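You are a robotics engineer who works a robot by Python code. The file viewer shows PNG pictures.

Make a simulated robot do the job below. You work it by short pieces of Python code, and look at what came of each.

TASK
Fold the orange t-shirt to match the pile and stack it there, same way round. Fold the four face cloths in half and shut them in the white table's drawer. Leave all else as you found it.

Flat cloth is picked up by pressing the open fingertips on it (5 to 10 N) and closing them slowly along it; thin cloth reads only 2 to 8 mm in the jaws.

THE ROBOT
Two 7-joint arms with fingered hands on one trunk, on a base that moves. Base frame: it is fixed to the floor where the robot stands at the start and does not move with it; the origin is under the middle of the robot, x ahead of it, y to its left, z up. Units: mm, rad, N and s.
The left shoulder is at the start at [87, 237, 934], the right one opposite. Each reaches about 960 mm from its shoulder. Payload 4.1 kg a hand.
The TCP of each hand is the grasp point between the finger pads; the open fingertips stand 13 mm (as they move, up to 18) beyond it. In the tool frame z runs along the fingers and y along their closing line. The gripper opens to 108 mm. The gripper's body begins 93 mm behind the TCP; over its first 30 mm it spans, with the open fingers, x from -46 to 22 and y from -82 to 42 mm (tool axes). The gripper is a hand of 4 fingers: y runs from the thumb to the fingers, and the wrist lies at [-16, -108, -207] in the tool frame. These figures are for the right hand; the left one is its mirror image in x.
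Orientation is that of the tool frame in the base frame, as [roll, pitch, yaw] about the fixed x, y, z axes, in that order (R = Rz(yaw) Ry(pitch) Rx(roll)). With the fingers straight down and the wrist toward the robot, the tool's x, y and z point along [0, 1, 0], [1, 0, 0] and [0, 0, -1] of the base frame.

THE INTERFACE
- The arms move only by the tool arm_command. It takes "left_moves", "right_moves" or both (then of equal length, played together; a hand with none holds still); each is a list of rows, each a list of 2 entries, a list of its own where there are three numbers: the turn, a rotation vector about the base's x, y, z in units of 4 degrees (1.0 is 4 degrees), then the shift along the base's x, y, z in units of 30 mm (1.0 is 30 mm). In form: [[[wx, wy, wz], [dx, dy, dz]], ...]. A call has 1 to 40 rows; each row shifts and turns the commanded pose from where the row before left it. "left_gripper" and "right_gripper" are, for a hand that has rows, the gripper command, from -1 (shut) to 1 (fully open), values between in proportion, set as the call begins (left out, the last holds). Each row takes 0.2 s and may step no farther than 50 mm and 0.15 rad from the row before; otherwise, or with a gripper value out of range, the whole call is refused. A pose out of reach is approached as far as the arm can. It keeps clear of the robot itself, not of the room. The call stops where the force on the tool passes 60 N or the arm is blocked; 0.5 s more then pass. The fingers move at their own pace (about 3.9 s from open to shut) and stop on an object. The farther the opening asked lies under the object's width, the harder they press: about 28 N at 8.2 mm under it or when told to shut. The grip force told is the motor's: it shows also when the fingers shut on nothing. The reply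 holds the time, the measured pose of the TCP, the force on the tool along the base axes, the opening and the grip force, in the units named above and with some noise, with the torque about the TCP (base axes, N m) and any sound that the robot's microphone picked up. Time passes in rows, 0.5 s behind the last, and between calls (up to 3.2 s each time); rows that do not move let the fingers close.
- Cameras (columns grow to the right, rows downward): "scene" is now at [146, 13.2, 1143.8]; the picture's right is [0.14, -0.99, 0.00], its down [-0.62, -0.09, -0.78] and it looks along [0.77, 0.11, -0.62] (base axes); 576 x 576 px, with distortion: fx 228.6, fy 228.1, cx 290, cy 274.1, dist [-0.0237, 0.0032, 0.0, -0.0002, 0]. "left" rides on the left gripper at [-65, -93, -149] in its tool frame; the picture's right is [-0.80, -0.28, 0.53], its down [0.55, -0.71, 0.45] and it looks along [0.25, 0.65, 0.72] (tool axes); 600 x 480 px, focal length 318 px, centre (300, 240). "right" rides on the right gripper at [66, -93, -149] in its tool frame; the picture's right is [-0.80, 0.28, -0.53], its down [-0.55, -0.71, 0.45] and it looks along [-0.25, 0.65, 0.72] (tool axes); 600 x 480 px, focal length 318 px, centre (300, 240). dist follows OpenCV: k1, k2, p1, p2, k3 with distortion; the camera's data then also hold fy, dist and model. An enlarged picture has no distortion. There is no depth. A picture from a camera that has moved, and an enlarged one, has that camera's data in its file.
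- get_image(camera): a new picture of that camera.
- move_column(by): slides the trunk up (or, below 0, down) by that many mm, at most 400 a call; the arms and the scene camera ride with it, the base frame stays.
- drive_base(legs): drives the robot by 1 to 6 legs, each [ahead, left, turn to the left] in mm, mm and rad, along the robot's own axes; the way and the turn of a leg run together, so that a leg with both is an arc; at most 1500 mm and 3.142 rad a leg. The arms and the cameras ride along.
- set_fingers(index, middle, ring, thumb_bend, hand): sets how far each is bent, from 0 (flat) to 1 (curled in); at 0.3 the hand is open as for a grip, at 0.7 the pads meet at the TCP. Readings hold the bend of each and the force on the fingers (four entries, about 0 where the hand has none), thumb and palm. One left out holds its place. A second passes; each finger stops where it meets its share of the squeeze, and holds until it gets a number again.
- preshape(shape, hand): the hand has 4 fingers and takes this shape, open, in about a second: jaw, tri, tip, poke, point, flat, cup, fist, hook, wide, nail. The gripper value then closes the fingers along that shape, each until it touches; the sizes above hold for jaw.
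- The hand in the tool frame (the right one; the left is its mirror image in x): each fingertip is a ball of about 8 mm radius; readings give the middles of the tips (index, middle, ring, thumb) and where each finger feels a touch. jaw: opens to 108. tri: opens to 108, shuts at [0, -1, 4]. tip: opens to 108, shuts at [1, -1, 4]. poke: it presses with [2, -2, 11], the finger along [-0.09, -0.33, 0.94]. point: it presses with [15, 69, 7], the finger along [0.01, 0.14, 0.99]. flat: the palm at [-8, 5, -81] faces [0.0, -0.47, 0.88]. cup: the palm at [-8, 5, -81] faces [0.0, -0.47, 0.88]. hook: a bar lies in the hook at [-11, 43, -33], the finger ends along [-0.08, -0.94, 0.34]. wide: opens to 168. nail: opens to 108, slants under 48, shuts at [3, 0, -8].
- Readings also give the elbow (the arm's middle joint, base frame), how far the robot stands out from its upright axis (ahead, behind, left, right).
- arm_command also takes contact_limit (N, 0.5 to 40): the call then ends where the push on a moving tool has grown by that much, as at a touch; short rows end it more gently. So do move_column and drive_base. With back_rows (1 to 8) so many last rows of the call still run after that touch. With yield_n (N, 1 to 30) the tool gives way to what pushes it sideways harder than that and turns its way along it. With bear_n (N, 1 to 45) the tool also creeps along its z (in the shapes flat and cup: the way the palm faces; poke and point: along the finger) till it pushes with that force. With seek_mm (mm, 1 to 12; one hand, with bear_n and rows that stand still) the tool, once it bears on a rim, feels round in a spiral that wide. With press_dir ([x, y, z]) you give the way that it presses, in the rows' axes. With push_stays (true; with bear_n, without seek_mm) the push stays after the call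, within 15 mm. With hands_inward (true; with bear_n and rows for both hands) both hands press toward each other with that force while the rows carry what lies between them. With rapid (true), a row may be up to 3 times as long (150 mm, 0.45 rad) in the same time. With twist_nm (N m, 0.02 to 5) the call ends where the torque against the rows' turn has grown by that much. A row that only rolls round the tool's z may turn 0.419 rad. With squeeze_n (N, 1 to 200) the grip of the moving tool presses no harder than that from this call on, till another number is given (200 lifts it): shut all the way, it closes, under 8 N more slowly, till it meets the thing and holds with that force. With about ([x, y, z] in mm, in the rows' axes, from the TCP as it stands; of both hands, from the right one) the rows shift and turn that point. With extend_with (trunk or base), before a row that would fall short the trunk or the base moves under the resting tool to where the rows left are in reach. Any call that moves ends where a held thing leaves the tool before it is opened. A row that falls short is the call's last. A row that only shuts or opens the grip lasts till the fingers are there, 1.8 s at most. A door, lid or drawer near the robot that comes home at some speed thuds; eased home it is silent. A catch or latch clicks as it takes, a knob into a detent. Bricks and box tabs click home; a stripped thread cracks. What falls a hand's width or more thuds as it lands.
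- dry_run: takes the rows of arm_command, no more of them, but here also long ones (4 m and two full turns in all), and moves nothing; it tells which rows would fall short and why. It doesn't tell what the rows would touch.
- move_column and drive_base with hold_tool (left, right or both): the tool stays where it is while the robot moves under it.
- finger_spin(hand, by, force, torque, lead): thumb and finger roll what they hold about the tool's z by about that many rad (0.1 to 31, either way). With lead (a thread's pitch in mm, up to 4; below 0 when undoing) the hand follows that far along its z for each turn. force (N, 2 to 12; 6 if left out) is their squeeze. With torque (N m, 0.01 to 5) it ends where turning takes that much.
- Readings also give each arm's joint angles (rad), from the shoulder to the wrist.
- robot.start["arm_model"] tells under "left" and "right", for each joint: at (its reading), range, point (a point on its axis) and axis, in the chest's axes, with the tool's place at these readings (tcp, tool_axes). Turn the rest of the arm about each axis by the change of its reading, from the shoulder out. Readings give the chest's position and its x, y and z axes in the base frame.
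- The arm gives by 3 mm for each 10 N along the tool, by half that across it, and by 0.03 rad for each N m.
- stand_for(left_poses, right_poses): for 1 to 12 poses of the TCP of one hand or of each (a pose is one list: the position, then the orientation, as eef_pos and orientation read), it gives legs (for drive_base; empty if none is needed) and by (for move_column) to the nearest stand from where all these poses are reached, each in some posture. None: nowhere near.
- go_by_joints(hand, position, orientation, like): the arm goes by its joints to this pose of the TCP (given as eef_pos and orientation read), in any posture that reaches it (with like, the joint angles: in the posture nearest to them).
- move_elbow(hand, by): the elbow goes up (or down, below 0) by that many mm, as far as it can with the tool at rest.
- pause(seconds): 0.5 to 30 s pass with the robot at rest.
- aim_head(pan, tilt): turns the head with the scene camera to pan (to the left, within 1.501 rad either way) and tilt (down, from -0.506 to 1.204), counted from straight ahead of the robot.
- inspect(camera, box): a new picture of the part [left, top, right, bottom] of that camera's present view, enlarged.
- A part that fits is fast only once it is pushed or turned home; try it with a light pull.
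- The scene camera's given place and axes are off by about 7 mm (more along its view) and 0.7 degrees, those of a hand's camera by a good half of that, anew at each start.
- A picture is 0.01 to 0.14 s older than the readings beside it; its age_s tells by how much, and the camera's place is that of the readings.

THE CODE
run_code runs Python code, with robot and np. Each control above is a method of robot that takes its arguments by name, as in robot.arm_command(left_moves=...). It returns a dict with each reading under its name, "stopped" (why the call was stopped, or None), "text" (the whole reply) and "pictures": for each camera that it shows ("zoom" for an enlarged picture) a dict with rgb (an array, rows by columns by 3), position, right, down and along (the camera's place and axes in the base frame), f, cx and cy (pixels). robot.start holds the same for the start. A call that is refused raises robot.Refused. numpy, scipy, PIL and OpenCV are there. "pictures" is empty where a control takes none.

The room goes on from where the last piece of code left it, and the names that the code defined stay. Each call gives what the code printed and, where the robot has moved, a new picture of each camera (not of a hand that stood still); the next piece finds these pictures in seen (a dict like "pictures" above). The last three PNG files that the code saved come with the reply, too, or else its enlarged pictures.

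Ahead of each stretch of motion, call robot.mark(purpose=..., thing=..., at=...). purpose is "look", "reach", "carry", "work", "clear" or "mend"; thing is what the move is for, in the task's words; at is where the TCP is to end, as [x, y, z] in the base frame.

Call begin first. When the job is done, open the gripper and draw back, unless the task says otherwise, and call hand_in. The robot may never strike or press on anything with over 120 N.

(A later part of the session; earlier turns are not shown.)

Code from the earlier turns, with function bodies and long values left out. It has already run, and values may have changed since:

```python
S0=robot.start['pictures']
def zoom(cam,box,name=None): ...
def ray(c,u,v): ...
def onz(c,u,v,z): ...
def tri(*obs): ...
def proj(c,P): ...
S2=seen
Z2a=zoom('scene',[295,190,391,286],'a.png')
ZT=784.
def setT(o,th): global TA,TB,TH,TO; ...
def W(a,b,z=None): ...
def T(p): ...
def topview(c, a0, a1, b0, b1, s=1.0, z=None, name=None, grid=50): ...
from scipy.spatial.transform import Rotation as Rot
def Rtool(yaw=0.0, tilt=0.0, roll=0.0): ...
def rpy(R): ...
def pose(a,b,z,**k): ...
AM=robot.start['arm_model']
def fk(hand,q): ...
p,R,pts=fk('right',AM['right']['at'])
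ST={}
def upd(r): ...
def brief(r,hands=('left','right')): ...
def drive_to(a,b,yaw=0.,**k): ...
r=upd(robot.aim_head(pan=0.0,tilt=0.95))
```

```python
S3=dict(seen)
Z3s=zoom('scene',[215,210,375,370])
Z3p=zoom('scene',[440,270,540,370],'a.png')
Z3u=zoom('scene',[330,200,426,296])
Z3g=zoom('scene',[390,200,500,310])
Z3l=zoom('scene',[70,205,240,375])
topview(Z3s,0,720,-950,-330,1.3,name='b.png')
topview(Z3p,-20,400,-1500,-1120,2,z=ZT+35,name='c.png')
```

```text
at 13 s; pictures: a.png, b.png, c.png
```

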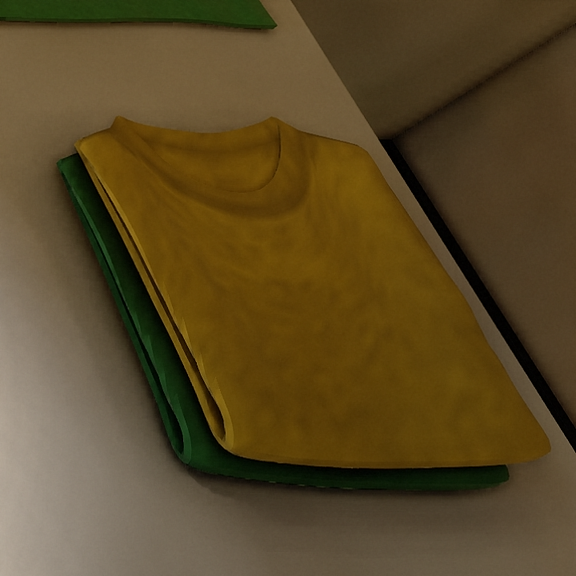

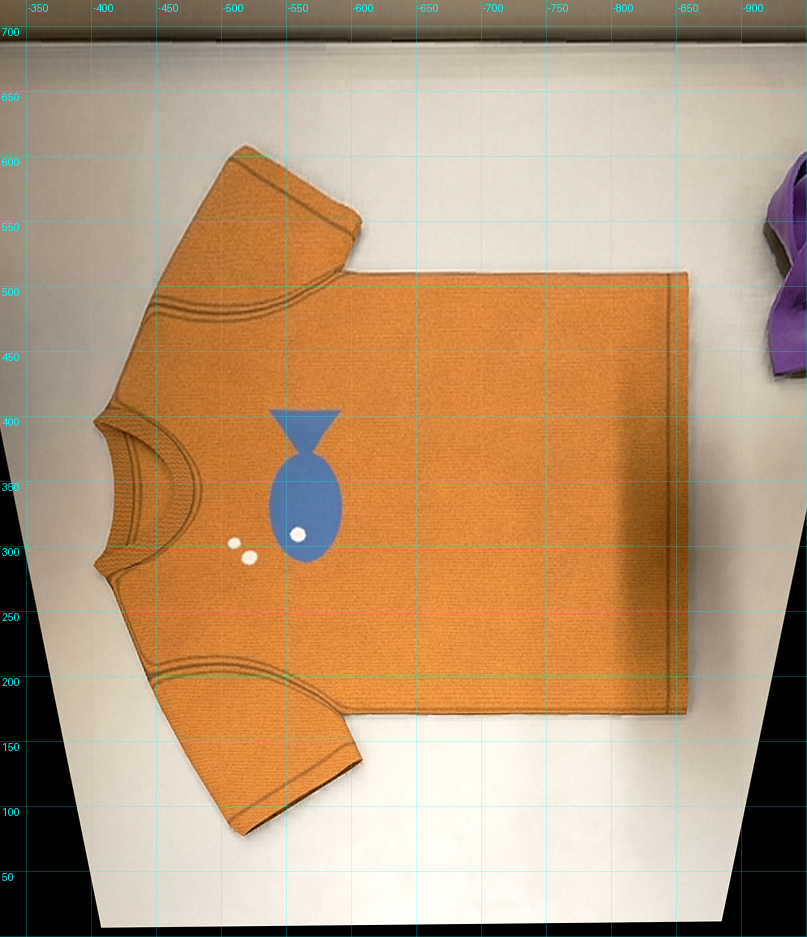

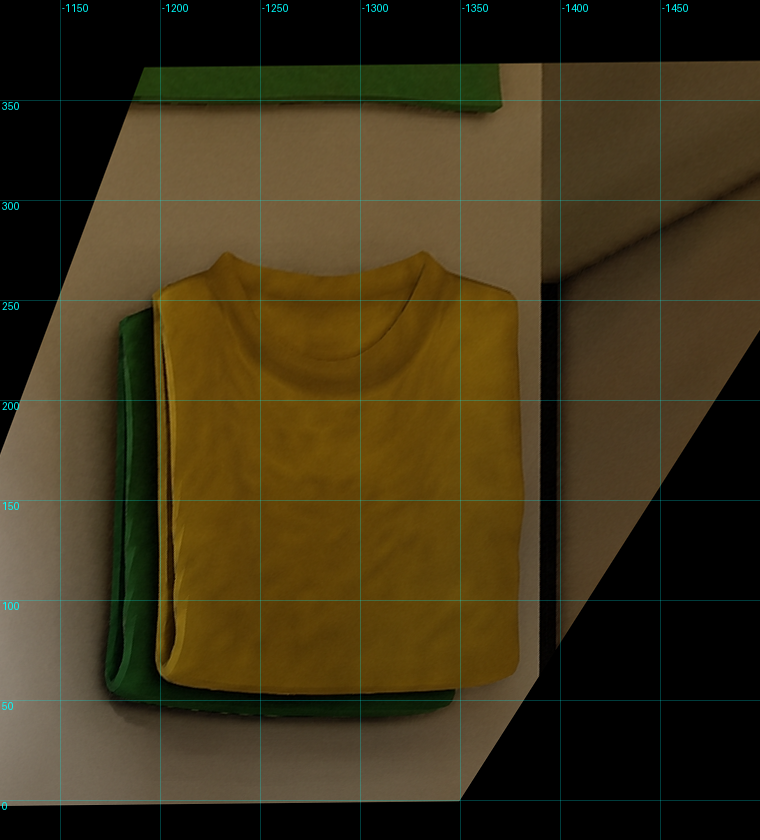

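```python
for o in [((Z2a,265,226),(Z3p,274,118)),((Z2a,202,259),(Z3p,119,117))]:
    p,e=tri(*o);print('collar tip',T(p),e)
I1=topview(S3['right'],150,720,-1100,-400,1.2,name='a.png')
I2=topview(S3['left'],150,720,-700,20,1.2,name='b.png')
I3=topview(S2['right'],-20,720,-950,-200,1.2,name='c.png')
```

```text
collar tip [  279.8 -1343.5   808.3] [0.4450362595752036, 0.4450362595755306]
collar tip [  282.  -1245.9   804.6] [0.010140659124546763, 0.010140659124582714]
at 13 s; pictures: a.png, b.png, c.png
```

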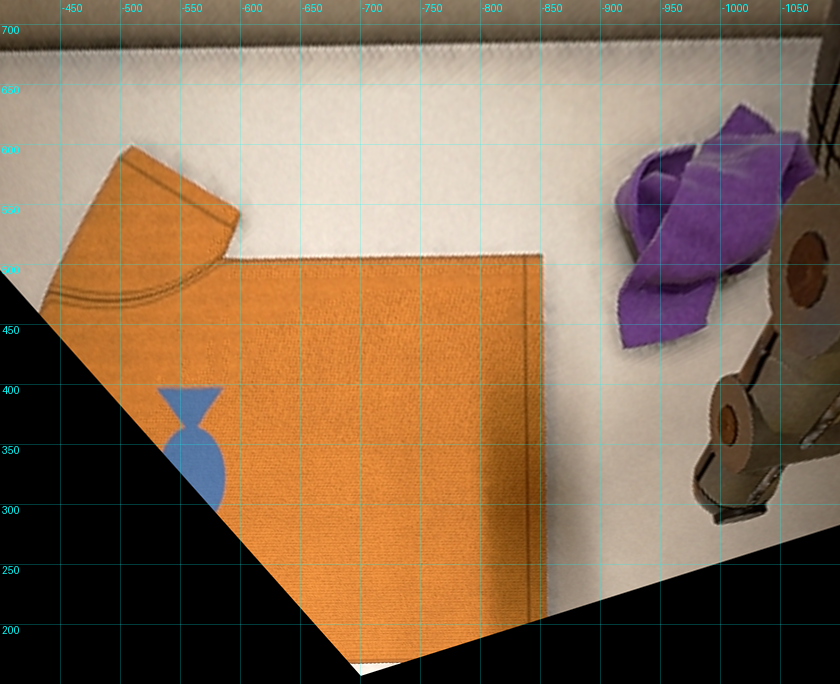

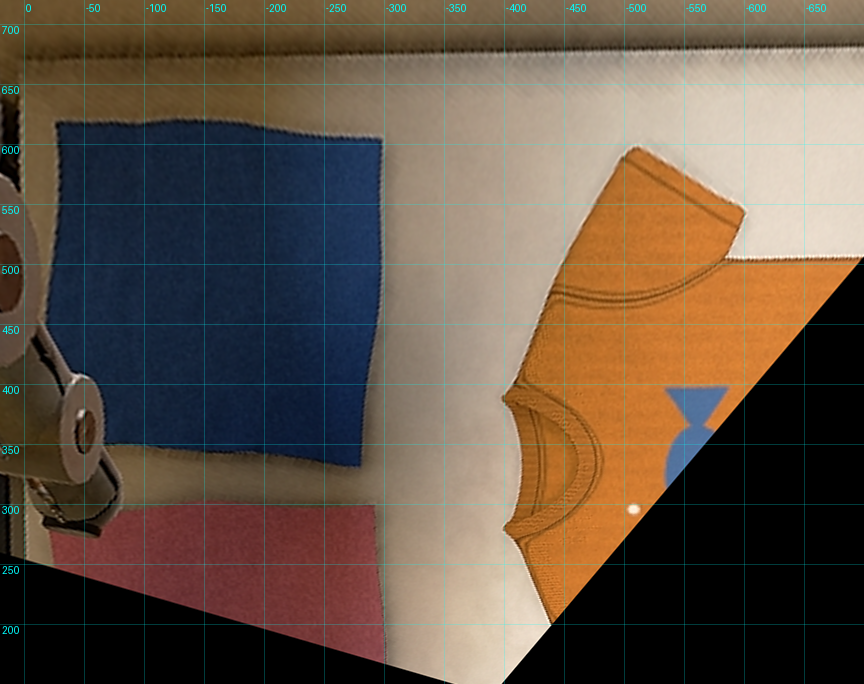

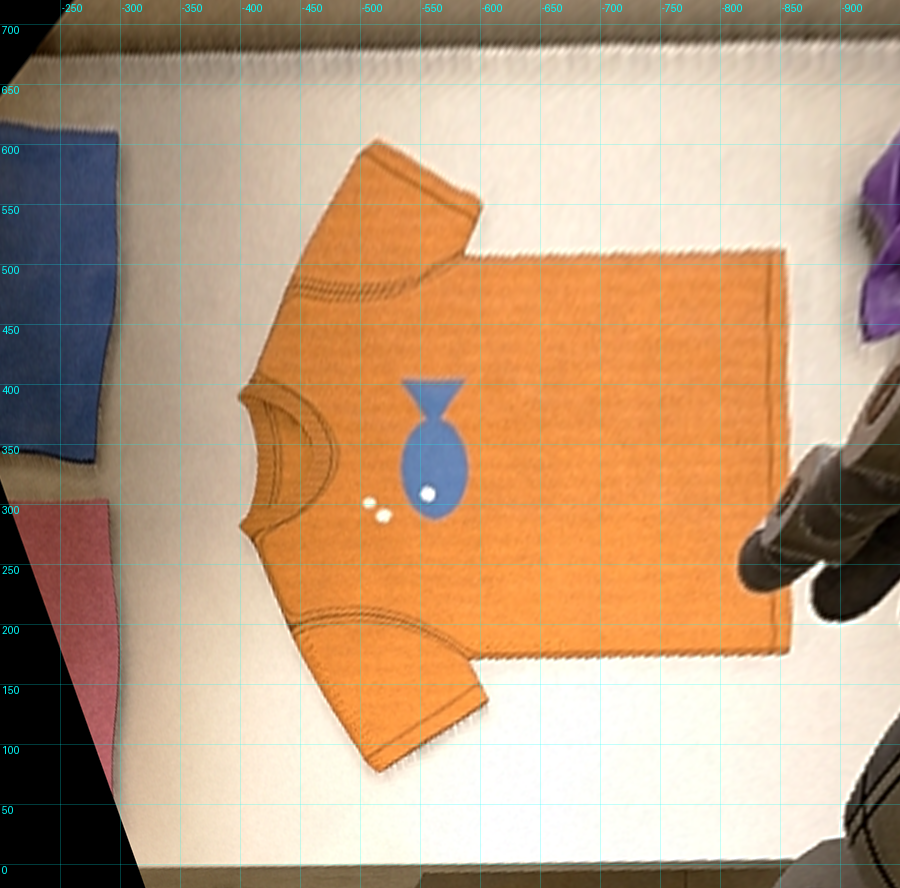

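```python
from scipy.interpolate import PchipInterpolator
from scipy.spatial.transform import Slerp
def cur(h):
    return np.array(ST[h+'_eef_pos'],float),Rot.from_euler('xyz',ST[h+'_orientation']).as_matrix()
def K(a,b,z,**k): return (W(a,b,z),Rtool(**k))
def gv(mm): return float(np.clip(mm/54.-1,-1,1))
def plan(keys,speed=200.,wspeed=0.6,start=None,ease=True,n=None):
    # keys: {hand:[(p,R),...]} same count per hand; smooth path through the keys, common timing
    hs=list(keys);P={};RV={};R0={}
    for h in hs:
        s=(start or {}).get(h) or cur(h)
        ks=[s]+list(keys[h]);P[h]=np.array([k[0] for k in ks]);R0[h]=s[1]
        RV[h]=np.array([Rot.from_matrix(k[1]@s[1].T).as_rotvec() for k in ks])
    dt=np.max([np.maximum(np.linalg.norm(np.diff(P[h],axis=0),axis=1)/speed,np.linalg.norm(np.diff(RV[h],axis=0),axis=1)/wspeed) for h in hs],axis=0)+1e-3
    t=np.r_[0,np.cumsum(dt)]
    N=n or max(2,int(np.ceil(t[-1]/0.2))+(2 if ease else 0))
    while True:
        w=np.ones(N)
        if ease and N>=5: w[0]=w[-1]=0.35;w[1]=w[-2]=0.75
        u=np.r_[0,np.cumsum(w)]/w.sum()*t[-1];u[-1]=t[-1]
        out={};ok=True
        for h in hs:
            p=PchipInterpolator(t,P[h])(u);rv=PchipInterpolator(t,RV[h])(u)
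            Rs=Rot.from_rotvec(rv);dR=(Rs[1:]*Rs[:-1].inv()).as_rotvec();dp=np.diff(p,axis=0)
            if np.linalg.norm(dp,axis=1).max()>49 or np.linalg.norm(dR,axis=1).max()>0.147: ok=False
            out[h]=[[[float(x) for x in dR[i]/np.radians(4)],[float(x) for x in dp[i]/30]] for i in range(N)]
        if ok: return out
        N+=1
ZROW=[[0,0,0],[0,0,0]]
def run(rows,grip=None,quiet=False,**k):
    N=len(next(iter(rows.values())))
    nch=int(np.ceil(N/40));sz=int(np.ceil(N/nch))
    for i in range(0,N,sz):
        a={h+'_moves':rows[h][i:i+sz] for h in rows}
        if grip is not None and i==0:
            for h in rows:
                g=grip.get(h) if isinstance(grip,dict) else grip
                if g is not None:a[h+'_gripper']=gv(g)
        r=upd(robot.arm_command(**a,**k))
        if r['stopped']: break
    if not quiet: brief(r,list(rows))
    extra=[l for l in r['text'].split('\n') if not any(l.startswith(p) for p in('time_s','left_','right_','trunk travel','robot x','stands out','chest ','head pan','at '))]
    if extra: print('  >>',extra)
    return r
def dry(rows):
    N=len(next(iter(rows.values())))
    if N>40:
        m=int(np.ceil(N/40));new={}
        for h in rows:
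            new[h]=[]
            for i in range(0,N,m):
                Rr=Rot.identity();d=np.zeros(3)
                for rw in rows[h][i:i+m]: Rr=Rot.from_rotvec(np.array(rw[0])*np.radians(4))*Rr;d+=rw[1]
                new[h].append([[float(x) for x in Rr.as_rotvec()/np.radians(4)],[float(x) for x in d]])
        rows=new
    r=robot.dry_run(**{h+'_moves':rows[h] for h in rows});print('DRY:',r['text']);return r
def mark(p,thing,at): robot.mark(purpose=p,thing=thing,at=[float(x) for x in at])
full=plan({'left':[K(425,-458,830),K(425,-458,800),K(480,-458,1180),K(200,-458,805,tilt=0.4)],'right':[K(429,-828,830),K(429,-828,800),K(480,-828,1180),K(200,-828,805,tilt=0.4)]})
dry(full)
rows=plan({'left':[K(425,-458,830)],'right':[K(429,-828,830)]},speed=220)
mark('reach','orange t-shirt',W(425,-458,830))
r=run(rows,grip=62)
print(r['left_fingertips'],r['right_fingertips'])
```

```text
DRY: right hand would fall short: row 25, 26, 27 (row 25: joint 5 at its end (1 is at the shoulder); short by 17.0 mm and 0.017 rad; another posture of the arm reaches the last pose; with extend_with the robot looks for a place from which the rows are in reach)
left fingertips at the last pose, as now bent (base frame): [[912.0, 35.0, 826.0], [905.0, 53.0, 826.0], [898.0, 69.0, 830.0], [801.0, 9.0, 780.0]]
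right fingertips at the last pose, as now bent (base frame): [[1041.0, -293.0, 826.0], [1049.0, -310.0, 827.0], [1054.0, -327.0, 830.0], [942.0, -349.0, 780.0]]
t=16.8 stopped=None
 left: T[ 423.3 -458.2  831. ] F[-0.1, 0.4, 0.5] w=61.2 gf=0.0 ff=[0.1, 0.0, 0.0, 0.1, 0.0, 0.0] elbT[  41.9 -235.  1063. ]
 right: T[ 428.  -828.4  830.5] F[0.2, 0.6, -0.3] w=61.5 gf=0.0 ff=[0.0, 0.0, 0.0, 0.1, 0.0, 0.1] elbT[   79.7 -1065.   1128. ]
  >> ["left joints allow a turn about the tool's z of: [1.92, -1.92]", "right joints allow a turn about the tool's z of: [1.92, -0.349]"]
[[-8.4, 38.6, 3.7], [9.6, 39.2, 4.3], [27.4, 39.2, 0.3], [4.4, -38.5, 3.2]] [[8.1, 39.1, 3.7], [-9.6, 37.1, 3.7], [-27.0, 40.4, -0.1], [-3.7, -38.1, 2.6]]
at 17 s; pictures: scene, right, left
```

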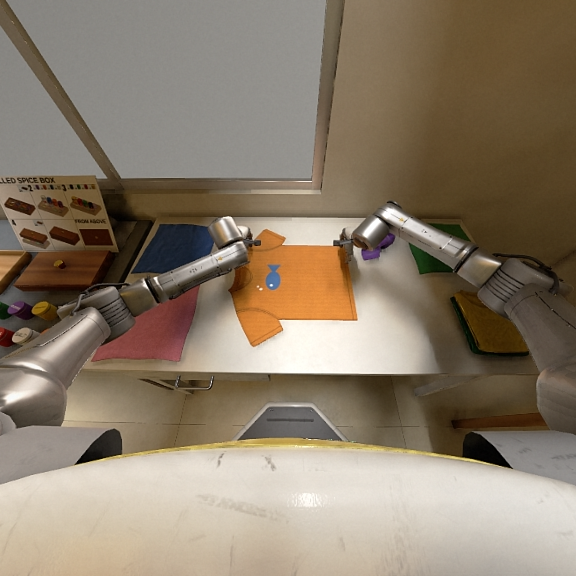

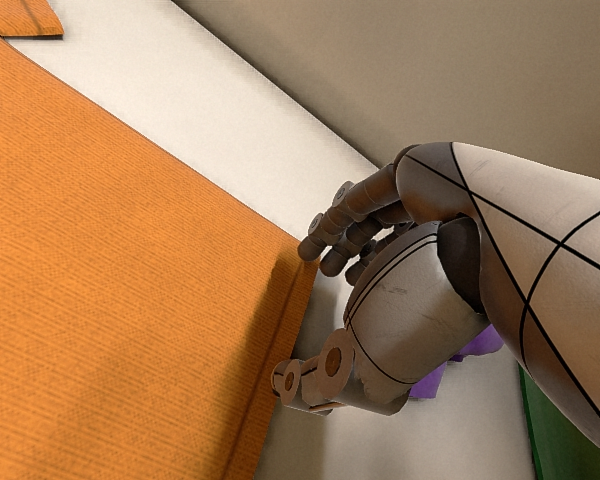

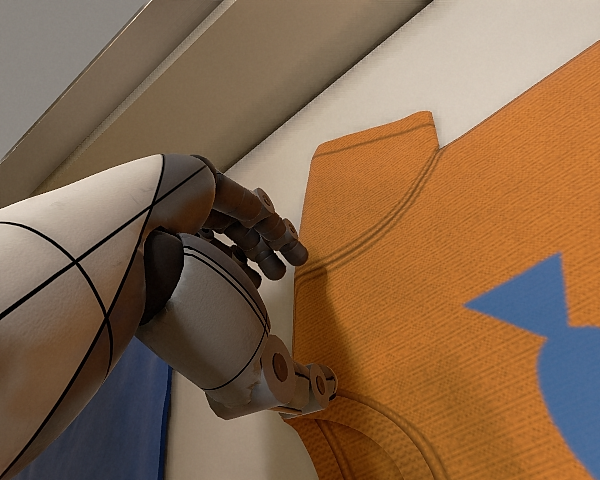

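```python
from scipy.optimize import least_squares
np.set_printoptions(precision=2,suppress=True)
print(ST['left_joint angles'],ST['right_joint angles'],ST['chest position'])
def chest(base=None,z=None):
    if base is None:
        C=np.array(ST['chest position'],float);A=np.array(ST['chest axes']).T
    else:
        C=W(base[0],base[1],ST['chest position'][2])+5*TA;A=Rot.from_euler('z',TH+base[2]).as_matrix()
    if z is not None:C=C.copy();C[2]=z
    return C,A
def ik(h,p,R,q0,base=None,z=None,wm=3.):
    C,A=chest(base,z);pc=A.T@(p-C);Rc=A.T@R
    rg=np.array(AM[h]['range']);mid=rg.mean(1);half=(rg[:,1]-rg[:,0])/2
    def f(q):
        t,Rr,_=fk(h,q)
        return np.r_[t-pc,300*Rot.from_matrix(Rr@Rc.T).as_rotvec(),wm*((q-mid)/half)**3]
    s=least_squares(f,np.clip(q0,rg[:,0]+1e-3,rg[:,1]-1e-3),bounds=(rg[:,0],rg[:,1]),max_nfev=60)
    t,Rr,pts=fk(h,s.x)
    return s.x,float(np.linalg.norm(f(s.x)[:6])),T(C+A@pts[3]),float(np.min(np.minimum(s.x-rg[:,0],rg[:,1]-s.x)))
qR=np.array(ST['right_joint angles']);qL=np.array(ST['left_joint angles'])
qF=qR.copy();qF[4]+=np.pi;qF[5]*=-1;qF[6]+=np.pi
for nm,k in [('pinch',K(429,-828,796)),('top',K(480,-828,1180)),('lay',K(200,-828,805,tilt=0.4)),('lay0',K(200,-828,805)),('near',K(90,-828,800)),('yaw-90',K(250,-600,800,yaw=-1.57)),('yaw+90',K(250,-800,800,yaw=1.57)),('yaw-45',K(250,-600,800,yaw=-.8))]:
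    for q0 in (qR,qF):
        print(nm,*ik('right',*k,q0))
S4=dict(seen)
topview(S4['right'],250,620,-950,-600,2,name='a.png',grid=25)
topview(S4['left'],250,620,-650,-350,2,name='b.png',grid=25)
```

```text
[0.667, 0.572, -0.976, 1.511, 0.311, -1.089, 1.066] [0.805, 0.723, -0.925, 1.333, -2.532, 0.953, -2.304] [477.0, -315.7, 1306.9]
pinch [ 1.18  0.71 -1.68  1.2  -2.36  0.64 -1.84] 0.027358218198690984 [  148.79 -1027.34  1222.47] 0.5054306909999333
pinch [ 0.64  0.58 -0.99  1.41  0.3  -0.98  1.07] 0.0019617387127920036 [   44.34 -1033.93  1057.49] 0.9859349848754659
top [ 1.67  1.   -1.53  1.33 -1.72  1.02 -2.35] 0.014996727149632278 [  127.83 -1065.76  1426.24] 0.6517815956591795
top [ 1.42  0.98 -1.24  1.72  1.07 -1.25  1.14] 0.06386068842428978 [  129.65 -1084.92  1352.3 ] 0.7551592966860019
lay [-0.29  0.33 -0.1   2.01 -2.86  0.64 -3.  ] 41.21796690213148 [-293.24 -995.06  952.05] 4.440892098500626e-16
lay [-0.05  0.66 -0.91  1.95 -0.71 -0.95  1.42] 0.007926122369642727 [ -205.49 -1088.23   988.18] 0.5679663279904157
lay0 [ 0.8   0.97 -1.4   2.05 -2.85  1.18 -1.57] 0.059509621605076134 [   44.16 -1137.82  1168.6 ] 0.01179581461710999
lay0 [ 0.14  0.69 -0.91  2.08 -0.06 -1.27  1.14] 0.0208195589491815 [ -131.91 -1096.73  1002.9 ] 0.4344544660463403
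near [-0.37  0.33 -0.08  2.23 -2.86  1.18 -2.98] 29.44566678840385 [-325.16 -991.    959.37] 4.440892098500626e-16
near [-0.13  0.69 -0.93  2.24 -0.3  -1.28  1.13] 0.04042535974440003 [ -237.3  -1098.85   996.88] 0.2730069615869577
yaw-90 [ 1.37 -0.01 -1.89  0.87 -1.67  1.58 -0.33] 0.027827781835399367 [ 157.86 -749.21 1202.33] 0.3894286336162564
yaw-90 [ 0.97  0.03 -1.41  1.25  0.87 -2.01  3.  ] 4.26739403484582 [ 107.97 -799.07 1084.32] 4.440892098500626e-16
yaw+90 [ 1.55  0.62 -2.43  1.45 -2.6  -0.41 -2.33] 0.02575022567024611 [ 184.49 -968.54 1326.01] 0.1323566434806862
yaw+90 [ 0.6   0.85 -1.    1.78  1.42 -0.92 -0.8 ] 0.001830782973013222 [   12.65 -1119.9   1102.99] 0.7320873497148952
yaw-45 [ 1.43  0.09 -1.94  1.27 -2.05  1.4  -0.63] 0.016451507299858024 [ 175.43 -776.96 1233.32] 0.4871777982020384
yaw-45 [ 0.42 -0.1  -0.94  1.37 -0.36 -1.84  1.77] 0.08228409925061735 [ -43.54 -795.3   966.24] 0.16853473887271053
at 17 s; pictures: a.png, b.png
```

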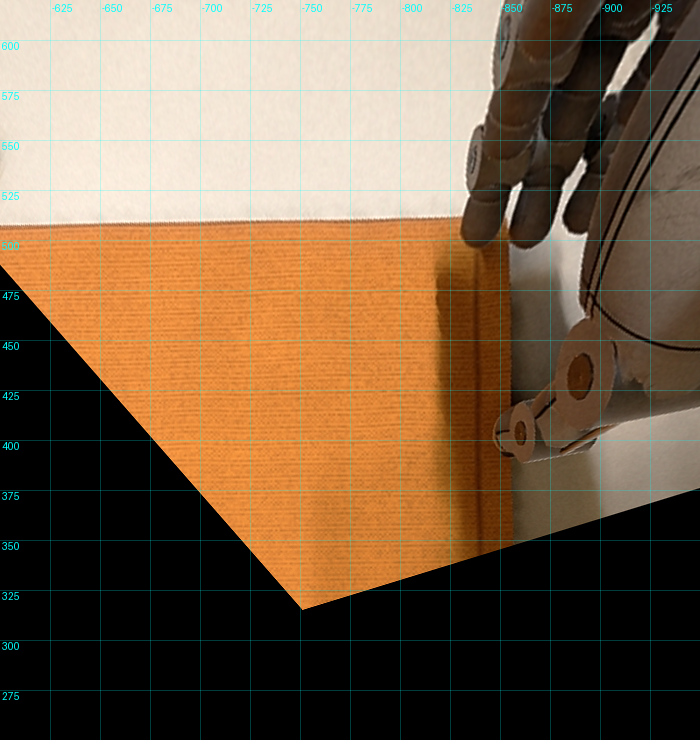

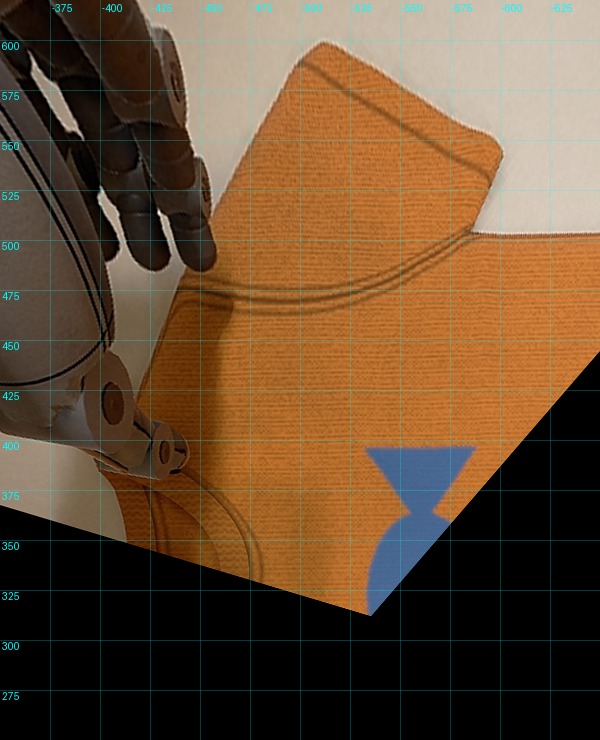

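```python
for aend,tl in[(240,0.3),(220,0.35),(260,0.35)]:
    ks=lambda b,da:[K(425+da,b,800),K(450+da,b,950,tilt=.1),K(585+da,b,1140,tilt=.3),K(400+da,b,950,tilt=.3),K(aend+da,b,805,tilt=tl),K(aend+da-30,b,900,tilt=tl)]
    dry(plan({'left':ks(-458,0),'right':ks(-828,4)}))
q1=ik('right',*K(429,-828,830),qF)[0]
C,A=chest()
for s in np.linspace(0,1,11):
    t,R_,pts=fk('right',qR+(q1-qR)*s);print(round(s,1),T(C+A@t),T(C+A@(t+R_@[66,-93,-149])))
```

```text
DRY: right hand would fall short: row 21, 22, 23, 24, 25 (row 21: joint 5 at its end (1 is at the shoulder); short by 19.0 mm and 0.0 rad; another posture of the arm reaches the last pose; with extend_with the robot looks for a place from which the rows are in reach)
left fingertips at the last pose, as now bent (base frame): [[904.0, 33.0, 908.0], [898.0, 50.0, 908.0], [891.0, 65.0, 912.0], [831.0, 17.0, 886.0]]
right fingertips at the last pose, as now bent (base frame): [[1038.0, -295.0, 908.0], [1043.0, -312.0, 907.0], [1050.0, -328.0, 912.0], [973.0, -333.0, 886.0]]
DRY: right hand would fall short: row 22, 23, 24, 25, 26 (row 22: joint 5 at its end (1 is at the shoulder); short by 40.0 mm and 0.017 rad; another posture of the arm reaches the last pose; with extend_with the robot looks for a place from which the rows are in reach)
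left fingertips at the last pose, as now bent (base frame): [[885.0, 25.0, 909.0], [879.0, 42.0, 910.0], [872.0, 58.0, 914.0], [813.0, 10.0, 884.0]]
right fingertips at the last pose, as now bent (base frame): [[1018.0, -303.0, 910.0], [1024.0, -320.0, 909.0], [1031.0, -335.0, 914.0], [955.0, -340.0, 884.0]]
DRY: right hand would fall short: row 21, 22, 23, 24, 25 (row 21: joint 5 at its end (1 is at the shoulder); short by 6.0 mm and 0.017 rad; another posture of the arm reaches the last pose; with extend_with the robot looks for a place from which the rows are in reach)
left fingertips at the last pose, as now bent (base frame): [[922.0, 40.0, 910.0], [917.0, 57.0, 910.0], [909.0, 72.0, 914.0], [850.0, 24.0, 884.0]]
right fingertips at the last pose, as now bent (base frame): [[1056.0, -288.0, 910.0], [1062.0, -305.0, 909.0], [1068.0, -321.0, 914.0], [993.0, -326.0, 884.0]]
0.0 [ 426.67 -829.07  833.93] [ 332.7  -763.19  982.37]
0.1 [ 409.84 -730.67  866.78] [ 339.95 -736.64 1040.81]
0.2 [ 407.14 -662.84  930.29] [ 358.74 -745.56 1091.59]
0.3 [ 423.36 -635.52 1002.04] [ 381.75 -779.75 1114.6 ]
0.4 [ 455.07 -647.06 1058.08] [ 397.42 -819.89 1102.92]
0.5 [ 491.95 -685.88 1081.36] [ 396.77 -846.81 1065.69]
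0.6 [ 521.06 -735.61 1066.71] [ 379.22 -850.09 1022.23]
0.7 [ 531.76 -781.07 1020.65] [ 353.53 -831.53  990.79]
0.8 [ 518.95 -812.63  956.72] [ 332.91 -802.31  978.75]
0.9 [ 483.27 -827.46  889.44] [ 327.04 -776.06  979.74]
1.0 [ 428.91 -827.97  830.03] [ 335.92 -761.97  979.03]
at 17 s; pictures: scene
```

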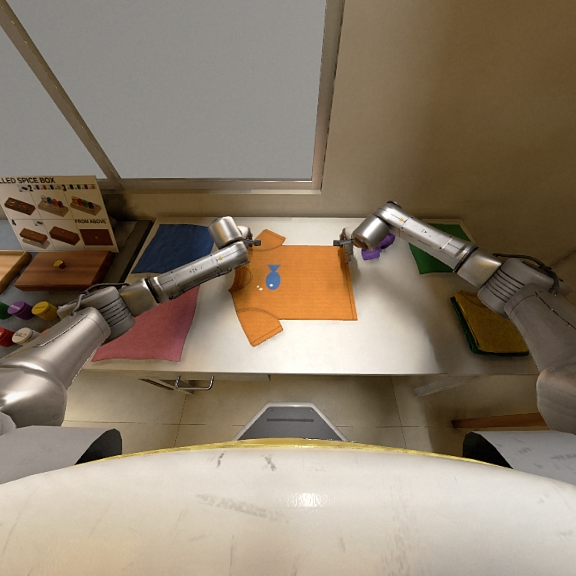

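```python
mark('reach','orange t-shirt',W(429,-828,865))
r=run(plan({'right':[K(429,-828,875)]},speed=120))
q1=ik('right',*K(429,-828,865),qF)[0]
ps=pose(429,-828,865)
try:
    r=upd(robot.go_by_joints(hand='right',position=ps[:3],orientation=ps[3:],like=[float(x) for x in q1]))
    brief(r);print(r['right_joint angles'])
except robot.Refused as e: print('refused',e)
```

```text
t=18.0 stopped=None
 right: T[ 429.22 -828.22  875.3 ] F[-0.5, 0.6, -0.2] w=61.5 gf=0.1 ff=[0.1, 0.1, 0.1, 0.1, 0.0, 0.1] elbT[   82.6  -1076.91  1146.  ]
  >> ["right joints allow a turn about the tool's z of: [2.094, -0.349]"]
t=22.0 stopped=None
 left: T[ 423.45 -458.11  830.9 ] F[1.1, 0.9, 0.3] w=61.2 gf=0.0 ff=[0.1, 0.1, 0.0, 0.1, 0.1, 0.1] elbT[  41.93 -235.05 1063.  ]
 right: T[ 429.38 -826.99  865.5 ] F[0.4, 2.5, 1.2] w=61.5 gf=0.1 ff=[0.1, 0.0, 0.0, 0.1, 0.0, 0.2] elbT[   59.69 -1066.86  1103.  ]
[0.73, 0.709, -1.045, 1.606, 0.403, -1.093, 1.145]
at 22 s; pictures: scene, right
```

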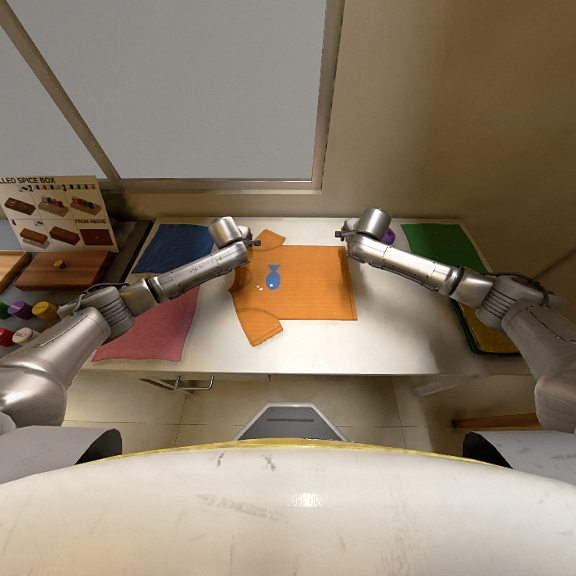

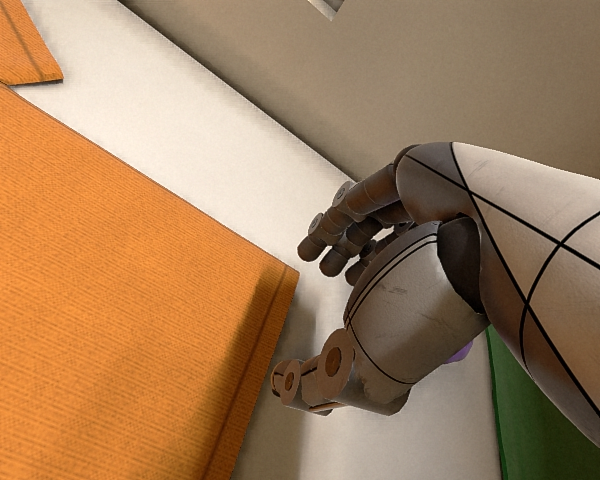

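```python
mark('reach','orange t-shirt',W(425,-458,798))
r=run(plan({'left':[K(425,-458,806)],'right':[K(431,-826,806)]},speed=100))
r=run({'left':[ZROW]*6,'right':[ZROW]*6},bear_n=7)
print(r['text'])
```

```text
t=23.4 stopped=None
 left: T[ 425.64 -458.54  806.7 ] F[0.6, -0.2, 1.0] w=61.2 gf=0.0 ff=[0.0, 0.0, 0.0, 0.0, 0.0, 0.0] elbT[  41.24 -242.29 1057.  ]
 right: T[ 430.75 -826.78  806.1 ] F[-0.1, 3.6, 2.5] w=61.5 gf=0.0 ff=[0.1, 0.0, 0.0, 0.1, 0.1, 0.1] elbT[   54.72 -1046.65  1079.  ]
  >> ["left joints allow a turn about the tool's z of: [0.873, -1.745]", "right joints allow a turn about the tool's z of: [1.745, -0.873]"]
t=24.9 stopped=None
 left: T[ 425.53 -458.28  793.8 ] F[-0.2, 0.7, 3.6] w=61.2 gf=0.1 ff=[0.0, 0.0, 0.0, 0.0, 0.0, 0.1] elbT[  39.41 -246.95 1052.  ]
 right: T[ 431.25 -826.33  799.2 ] F[0.9, 2.0, 3.0] w=61.5 gf=0.2 ff=[0.0, 0.0, 0.0, 0.1, 0.1, 0.0] elbT[   53.95 -1043.13  1076.  ]
  >> ["left joints allow a turn about the tool's z of: [0.873, -1.745]", "right joints allow a turn about the tool's z of: [1.745, -0.698]"]
time_s: 24.9
left_eef_pos: [1066.6, 105.1, 793.8]
left_orientation: [-3.141, 0.0, 1.946]
left_wrist_force: [-0.2, 0.7, 3.6]
left_mean force: [0.44, -0.24, 0.8]
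left_wrist_torque: [-0.11, 0.01, -0.07]
left_grip_width: 61.2
left_grip_force: 0.1
left_shape: jaw
left_bend: [0.47, 0.47, 0.47, 0.48]
left_finger forces: [0.0, 0.0, 0.0, 0.0, 0.0, 0.1]
left_fingertips: [[-8.4, 38.6, 3.7], [9.6, 39.2, 4.3], [27.4, 39.2, 0.3], [4.4, -38.5, 3.2]]
left_joint angles: [0.653, 0.534, -1.005, 1.401, 0.276, -0.997, 1.08]
left_elbow: [630.0, 161.0, 1052.0]
right_eef_pos: [1206.2, -235.5, 799.2]
right_orientation: [-3.14, 0.007, 1.946]
right_wrist_force: [0.9, 2.0, 3.0]
right_mean force: [0.89, 1.28, 2.25]
right_wrist_torque: [-0.45, 0.31, 0.04]
right_grip_width: 61.5
right_grip_force: 0.2
right_shape: jaw
right_bend: [0.47, 0.47, 0.47, 0.47]
right_finger forces: [0.0, 0.0, 0.0, 0.1, 0.1, 0.0]
right_fingertips: [[8.1, 39.1, 3.7], [-9.6, 37.1, 3.7], [-27.0, 40.4, -0.1], [-4.0, -38.9, 3.6]]
right_joint angles: [0.691, 0.628, -1.089, 1.431, 0.326, -0.965, 1.152]
right_elbow: [934.0, -575.0, 1076.0]
left joints allow a turn about the tool's z of: [0.873, -1.745]
right joints allow a turn about the tool's z of: [1.745, -0.698]
trunk travel left (down, up): [-814.0, 126.0]
robot x, y, heading: [471.2, -319.5, 0.385]
stands out: [780.0, 290.0, 470.0, 490.0]
chest position: [476.6, -315.8, 1306.9]
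chest axes: [[0.9268, 0.3755, -0.0042], [-0.3755, 0.9268, 0.0002], [0.004, 0.0014, 1.0]]
head pan, tilt: [-0.002, 0.949]
at 25 s; pictures: scene, right, left
```

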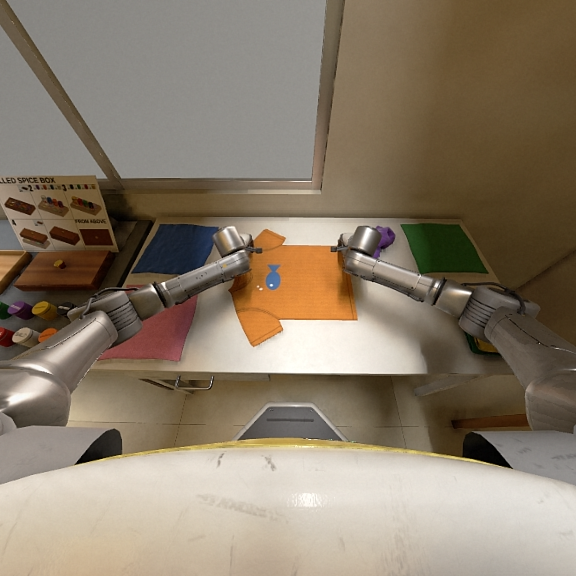

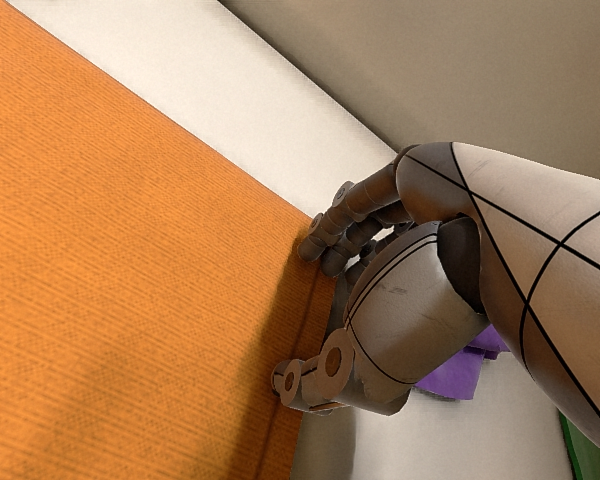

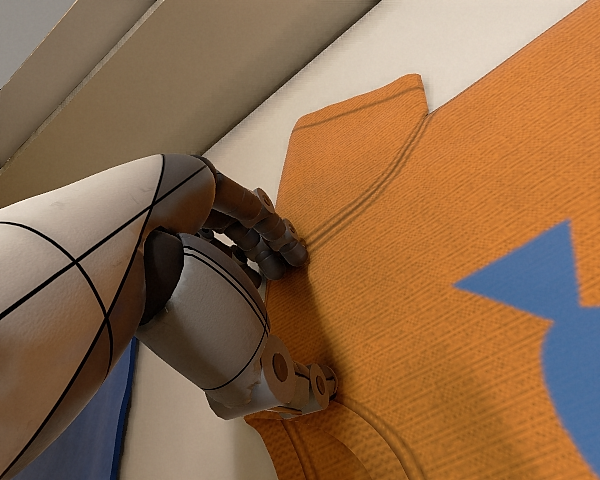

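```python
r=run({'left':[ZROW]*8,'right':[ZROW]*8},bear_n=8)
print({k:v for k,v in r.items() if 'touch' in k or 'mean' in k or 'tips' in k})
```

```text
t=27.1 stopped=None
 left: T[ 425.57 -458.72  793.7 ] F[-0.8, -0.2, 8.1] w=62.2 gf=0.0 ff=[0.1, 0.0, 0.0, 0.1, 0.0, 0.0] elbT[  38.68 -248.81 1052.  ]
 right: T[ 430.79 -826.69  793.7 ] F[0.0, 0.4, 6.6] w=61.5 gf=0.2 ff=[0.0, 0.0, 0.0, 0.0, 0.1, 0.0] elbT[   52.82 -1040.53  1073.  ]
  >> ["left joints allow a turn about the tool's z of: [0.873, -1.745]", "right joints allow a turn about the tool's z of: [1.745, -0.698]"]
{'left_mean force': [-0.16, 0.18, 7.33], 'left_fingertips': [[-7.1, 38.6, 3.6], [8.4, 38.2, 4.1], [27.4, 39.2, 0.3], [4.4, -38.5, 3.2]], 'right_mean force': [0.44, 0.95, 4.33], 'right_fingertips': [[8.9, 39.2, 4.2], [-9.6, 37.1, 3.7], [-27.0, 40.4, -0.1], [-4.0, -38.9, 3.6]]}
at 27 s; pictures: scene, right
```

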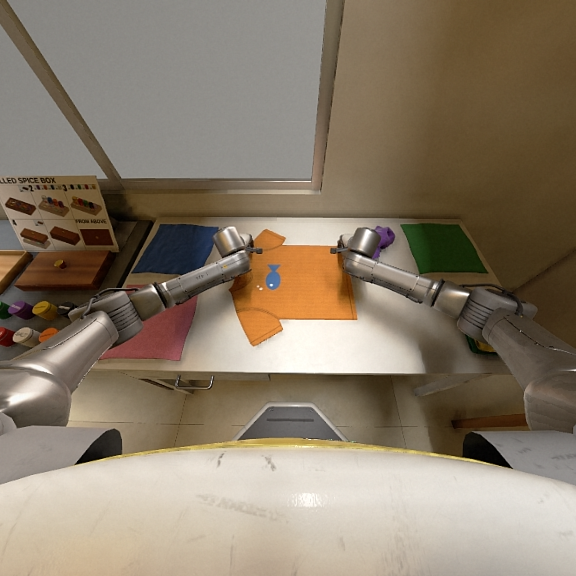

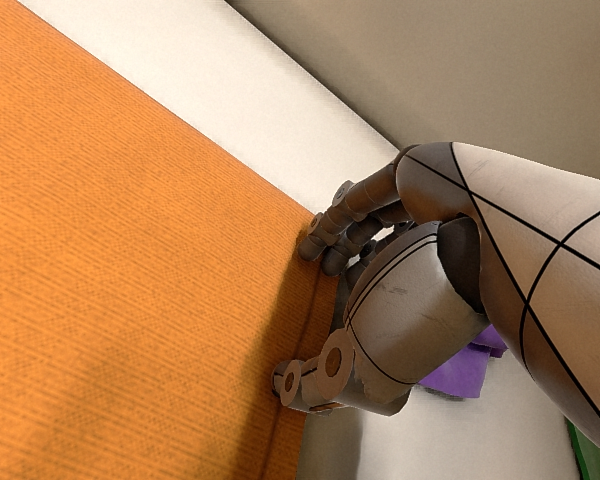

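```python
mark('work','orange t-shirt',W(425,-458,794))
r=run({'left':[ZROW]*13,'right':[ZROW]*13},grip=0,bear_n=8)
print({k:v for k,v in r.items() if 'touch' in k or 'mean' in k or 'tips' in k})
```

```text
t=33.0 stopped=None
 left: T[ 425.49 -458.37  794.4 ] F[0.7, -2.3, 6.9] w=0.0 gf=27.8 ff=[0.0, 0.0, 0.0, 0.1, 0.0, 0.0] elbT[  39.98 -248.24 1052.  ]
 right: T[ 430.54 -825.95  794.4 ] F[-1.3, 1.6, 9.1] w=0.0 gf=27.9 ff=[0.1, 0.0, 0.1, 0.1, 0.1, 0.0] elbT[   53.18 -1039.6   1073.  ]
  >> ["left joints allow a turn about the tool's z of: [0.873, -1.745]", "right joints allow a turn about the tool's z of: [1.745, -0.698]"]
{'left_mean force': [0.36, -1.95, 7.8], 'left_fingertips': [[-9.2, 2.8, 4.9], [10.5, 3.2, 4.9], [26.2, 1.5, 1.3], [0.2, -12.0, 4.5]], 'right_mean force': [-1.53, 0.99, 8.01], 'right_fingertips': [[9.0, 2.5, 4.1], [-14.6, 2.3, 3.1], [-27.1, -1.8, 0.1], [0.1, -13.3, 4.2]]}
at 33 s; pictures: scene, right, left
```

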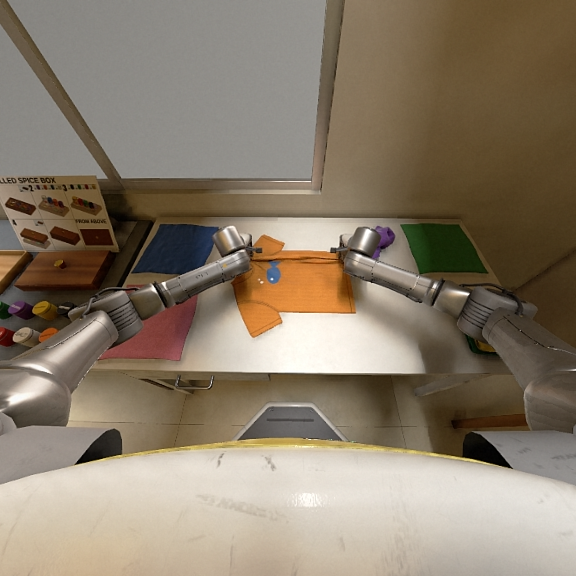

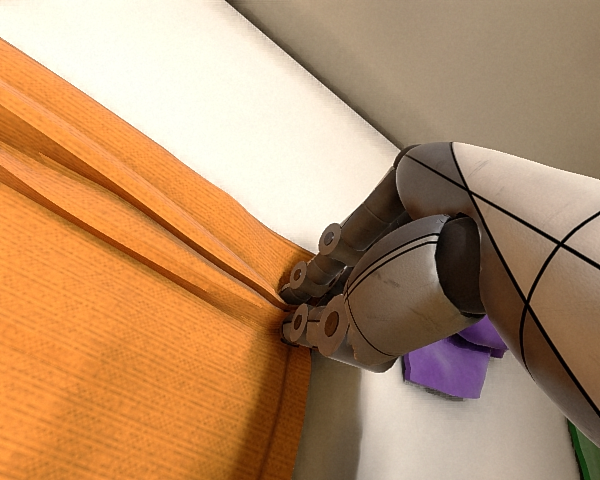

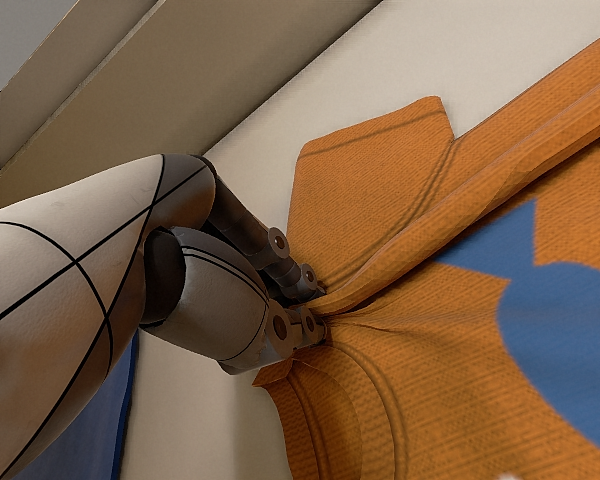

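```python
ZT=781.
mark('work','orange t-shirt',W(440,-458,900))
r=run(plan({'left':[K(440,-458,900,tilt=.05)],'right':[K(446,-826,900,tilt=.05)]},speed=100))
zoom('right',[180,200,420,440],'a.png');zoom('left',[200,200,440,440],'b.png');zoom('scene',[215,210,375,370],'c.png');
```

```text
t=35.1 stopped=None
 left: T[ 440.46 -458.    897.  ] F[1.0, -0.6, 0.1] w=0.0 gf=28.0 ff=[0.0, 0.0, 0.1, 0.1, 0.0, 0.0] elbT[  57.81 -221.93 1088.  ]
 right: T[ 446.24 -826.73  896.5 ] F[-1.5, 0.6, 0.2] w=0.0 gf=28.1 ff=[0.0, 0.0, 0.1, 0.0, 0.1, 0.0] elbT[   67.87 -1067.91  1114.  ]
  >> ["left joints allow a turn about the tool's z of: [2.094, -2.094]", "right joints allow a turn about the tool's z of: [2.094, -2.094]"]
at 35 s; pictures: scene, right, left, a.png, b.png, c.png
```

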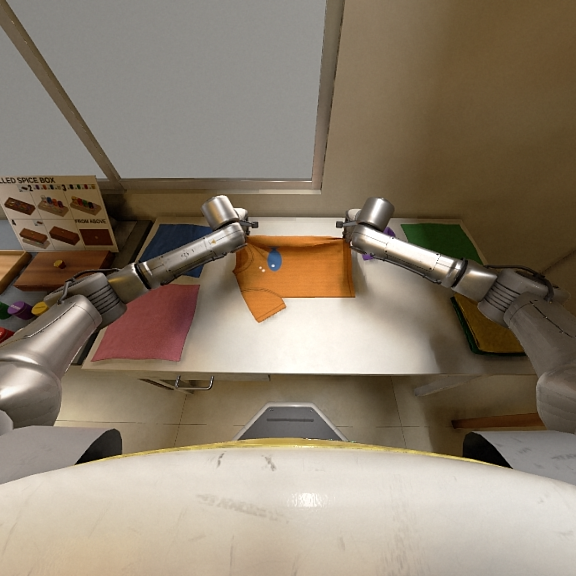

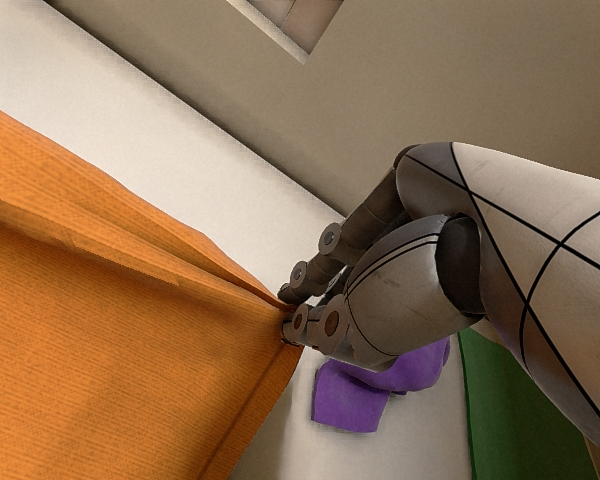

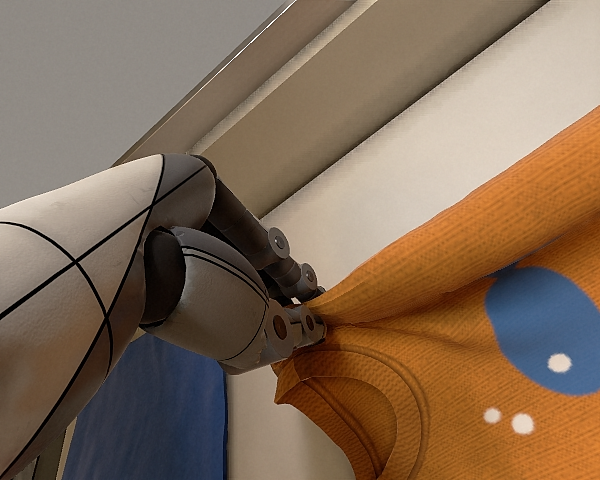

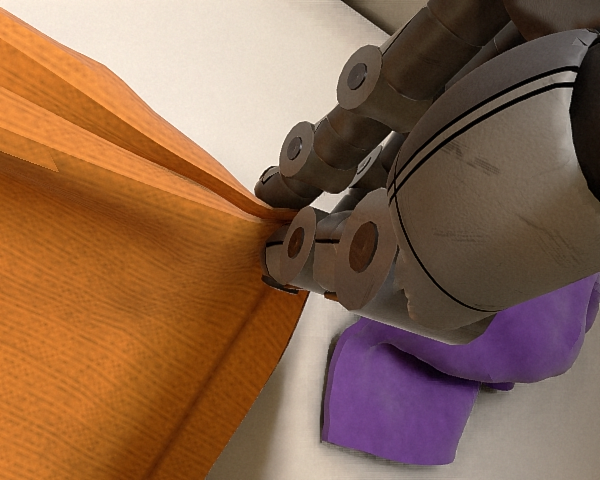

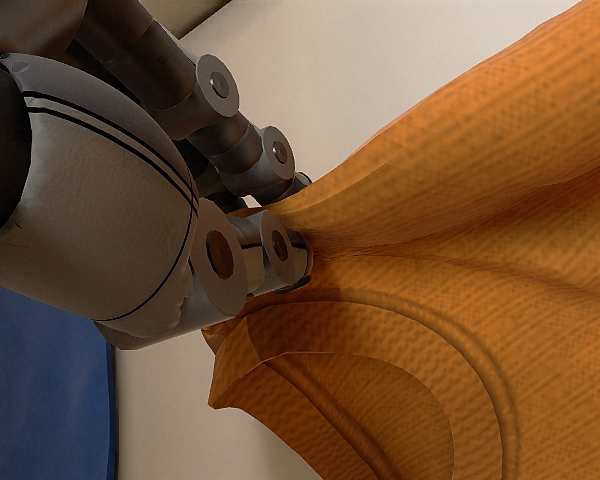

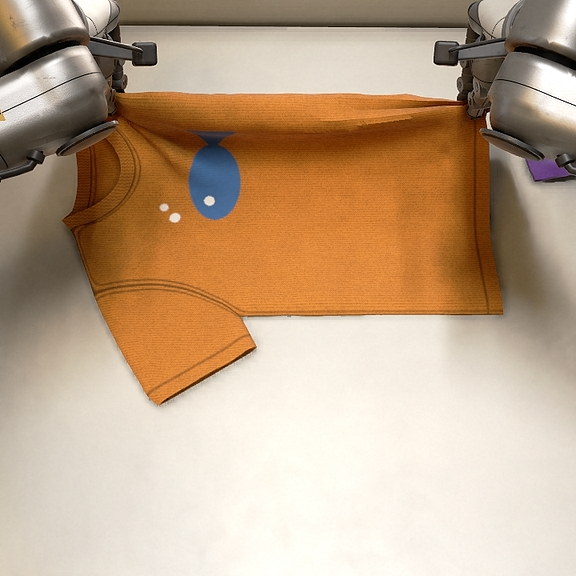

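```python
rows=plan({'left':[K(490,-457,1060,tilt=.2),K(580,-457,1135,tilt=.3)],'right':[K(495,-827,1060,tilt=.2),K(585,-827,1135,tilt=.3)]},speed=130)
dry(rows)
mark('work','orange t-shirt',W(580,-457,1135))
r=run(rows)
zoom('scene',[200,140,400,340],'c.png');
```

```text
DRY: every row is in reach
left fingertips at the last pose, as now bent (base frame): [[1217.0, 156.0, 1131.0], [1210.0, 173.0, 1131.0], [1201.0, 188.0, 1134.0], [1201.0, 159.0, 1128.0]]
right fingertips at the last pose, as now bent (base frame): [[1349.0, -171.0, 1131.0], [1357.0, -192.0, 1131.0], [1357.0, -206.0, 1134.0], [1339.0, -184.0, 1127.0]]
t=39.3 stopped=None
 left: T[ 579.76 -456.63 1134.7 ] F[0.0, 0.7, 0.6] w=0.0 gf=28.1 ff=[0.0, 0.0, 0.0, 0.1, 0.0, 0.0] elbT[ 140.67 -254.4  1201.  ]
 right: T[ 584.81 -827.21 1134.3 ] F[-0.4, 0.4, -0.2] w=0.0 gf=27.5 ff=[0.0, 0.0, 0.1, 0.1, 0.1, 0.0] elbT[  142.1 -1034.7  1222. ]
  >> ["left joints allow a turn about the tool's z of: [1.571, -1.571]", "right joints allow a turn about the tool's z of: [1.571, -1.571]"]
at 40 s; pictures: scene, right, left, c.png
```

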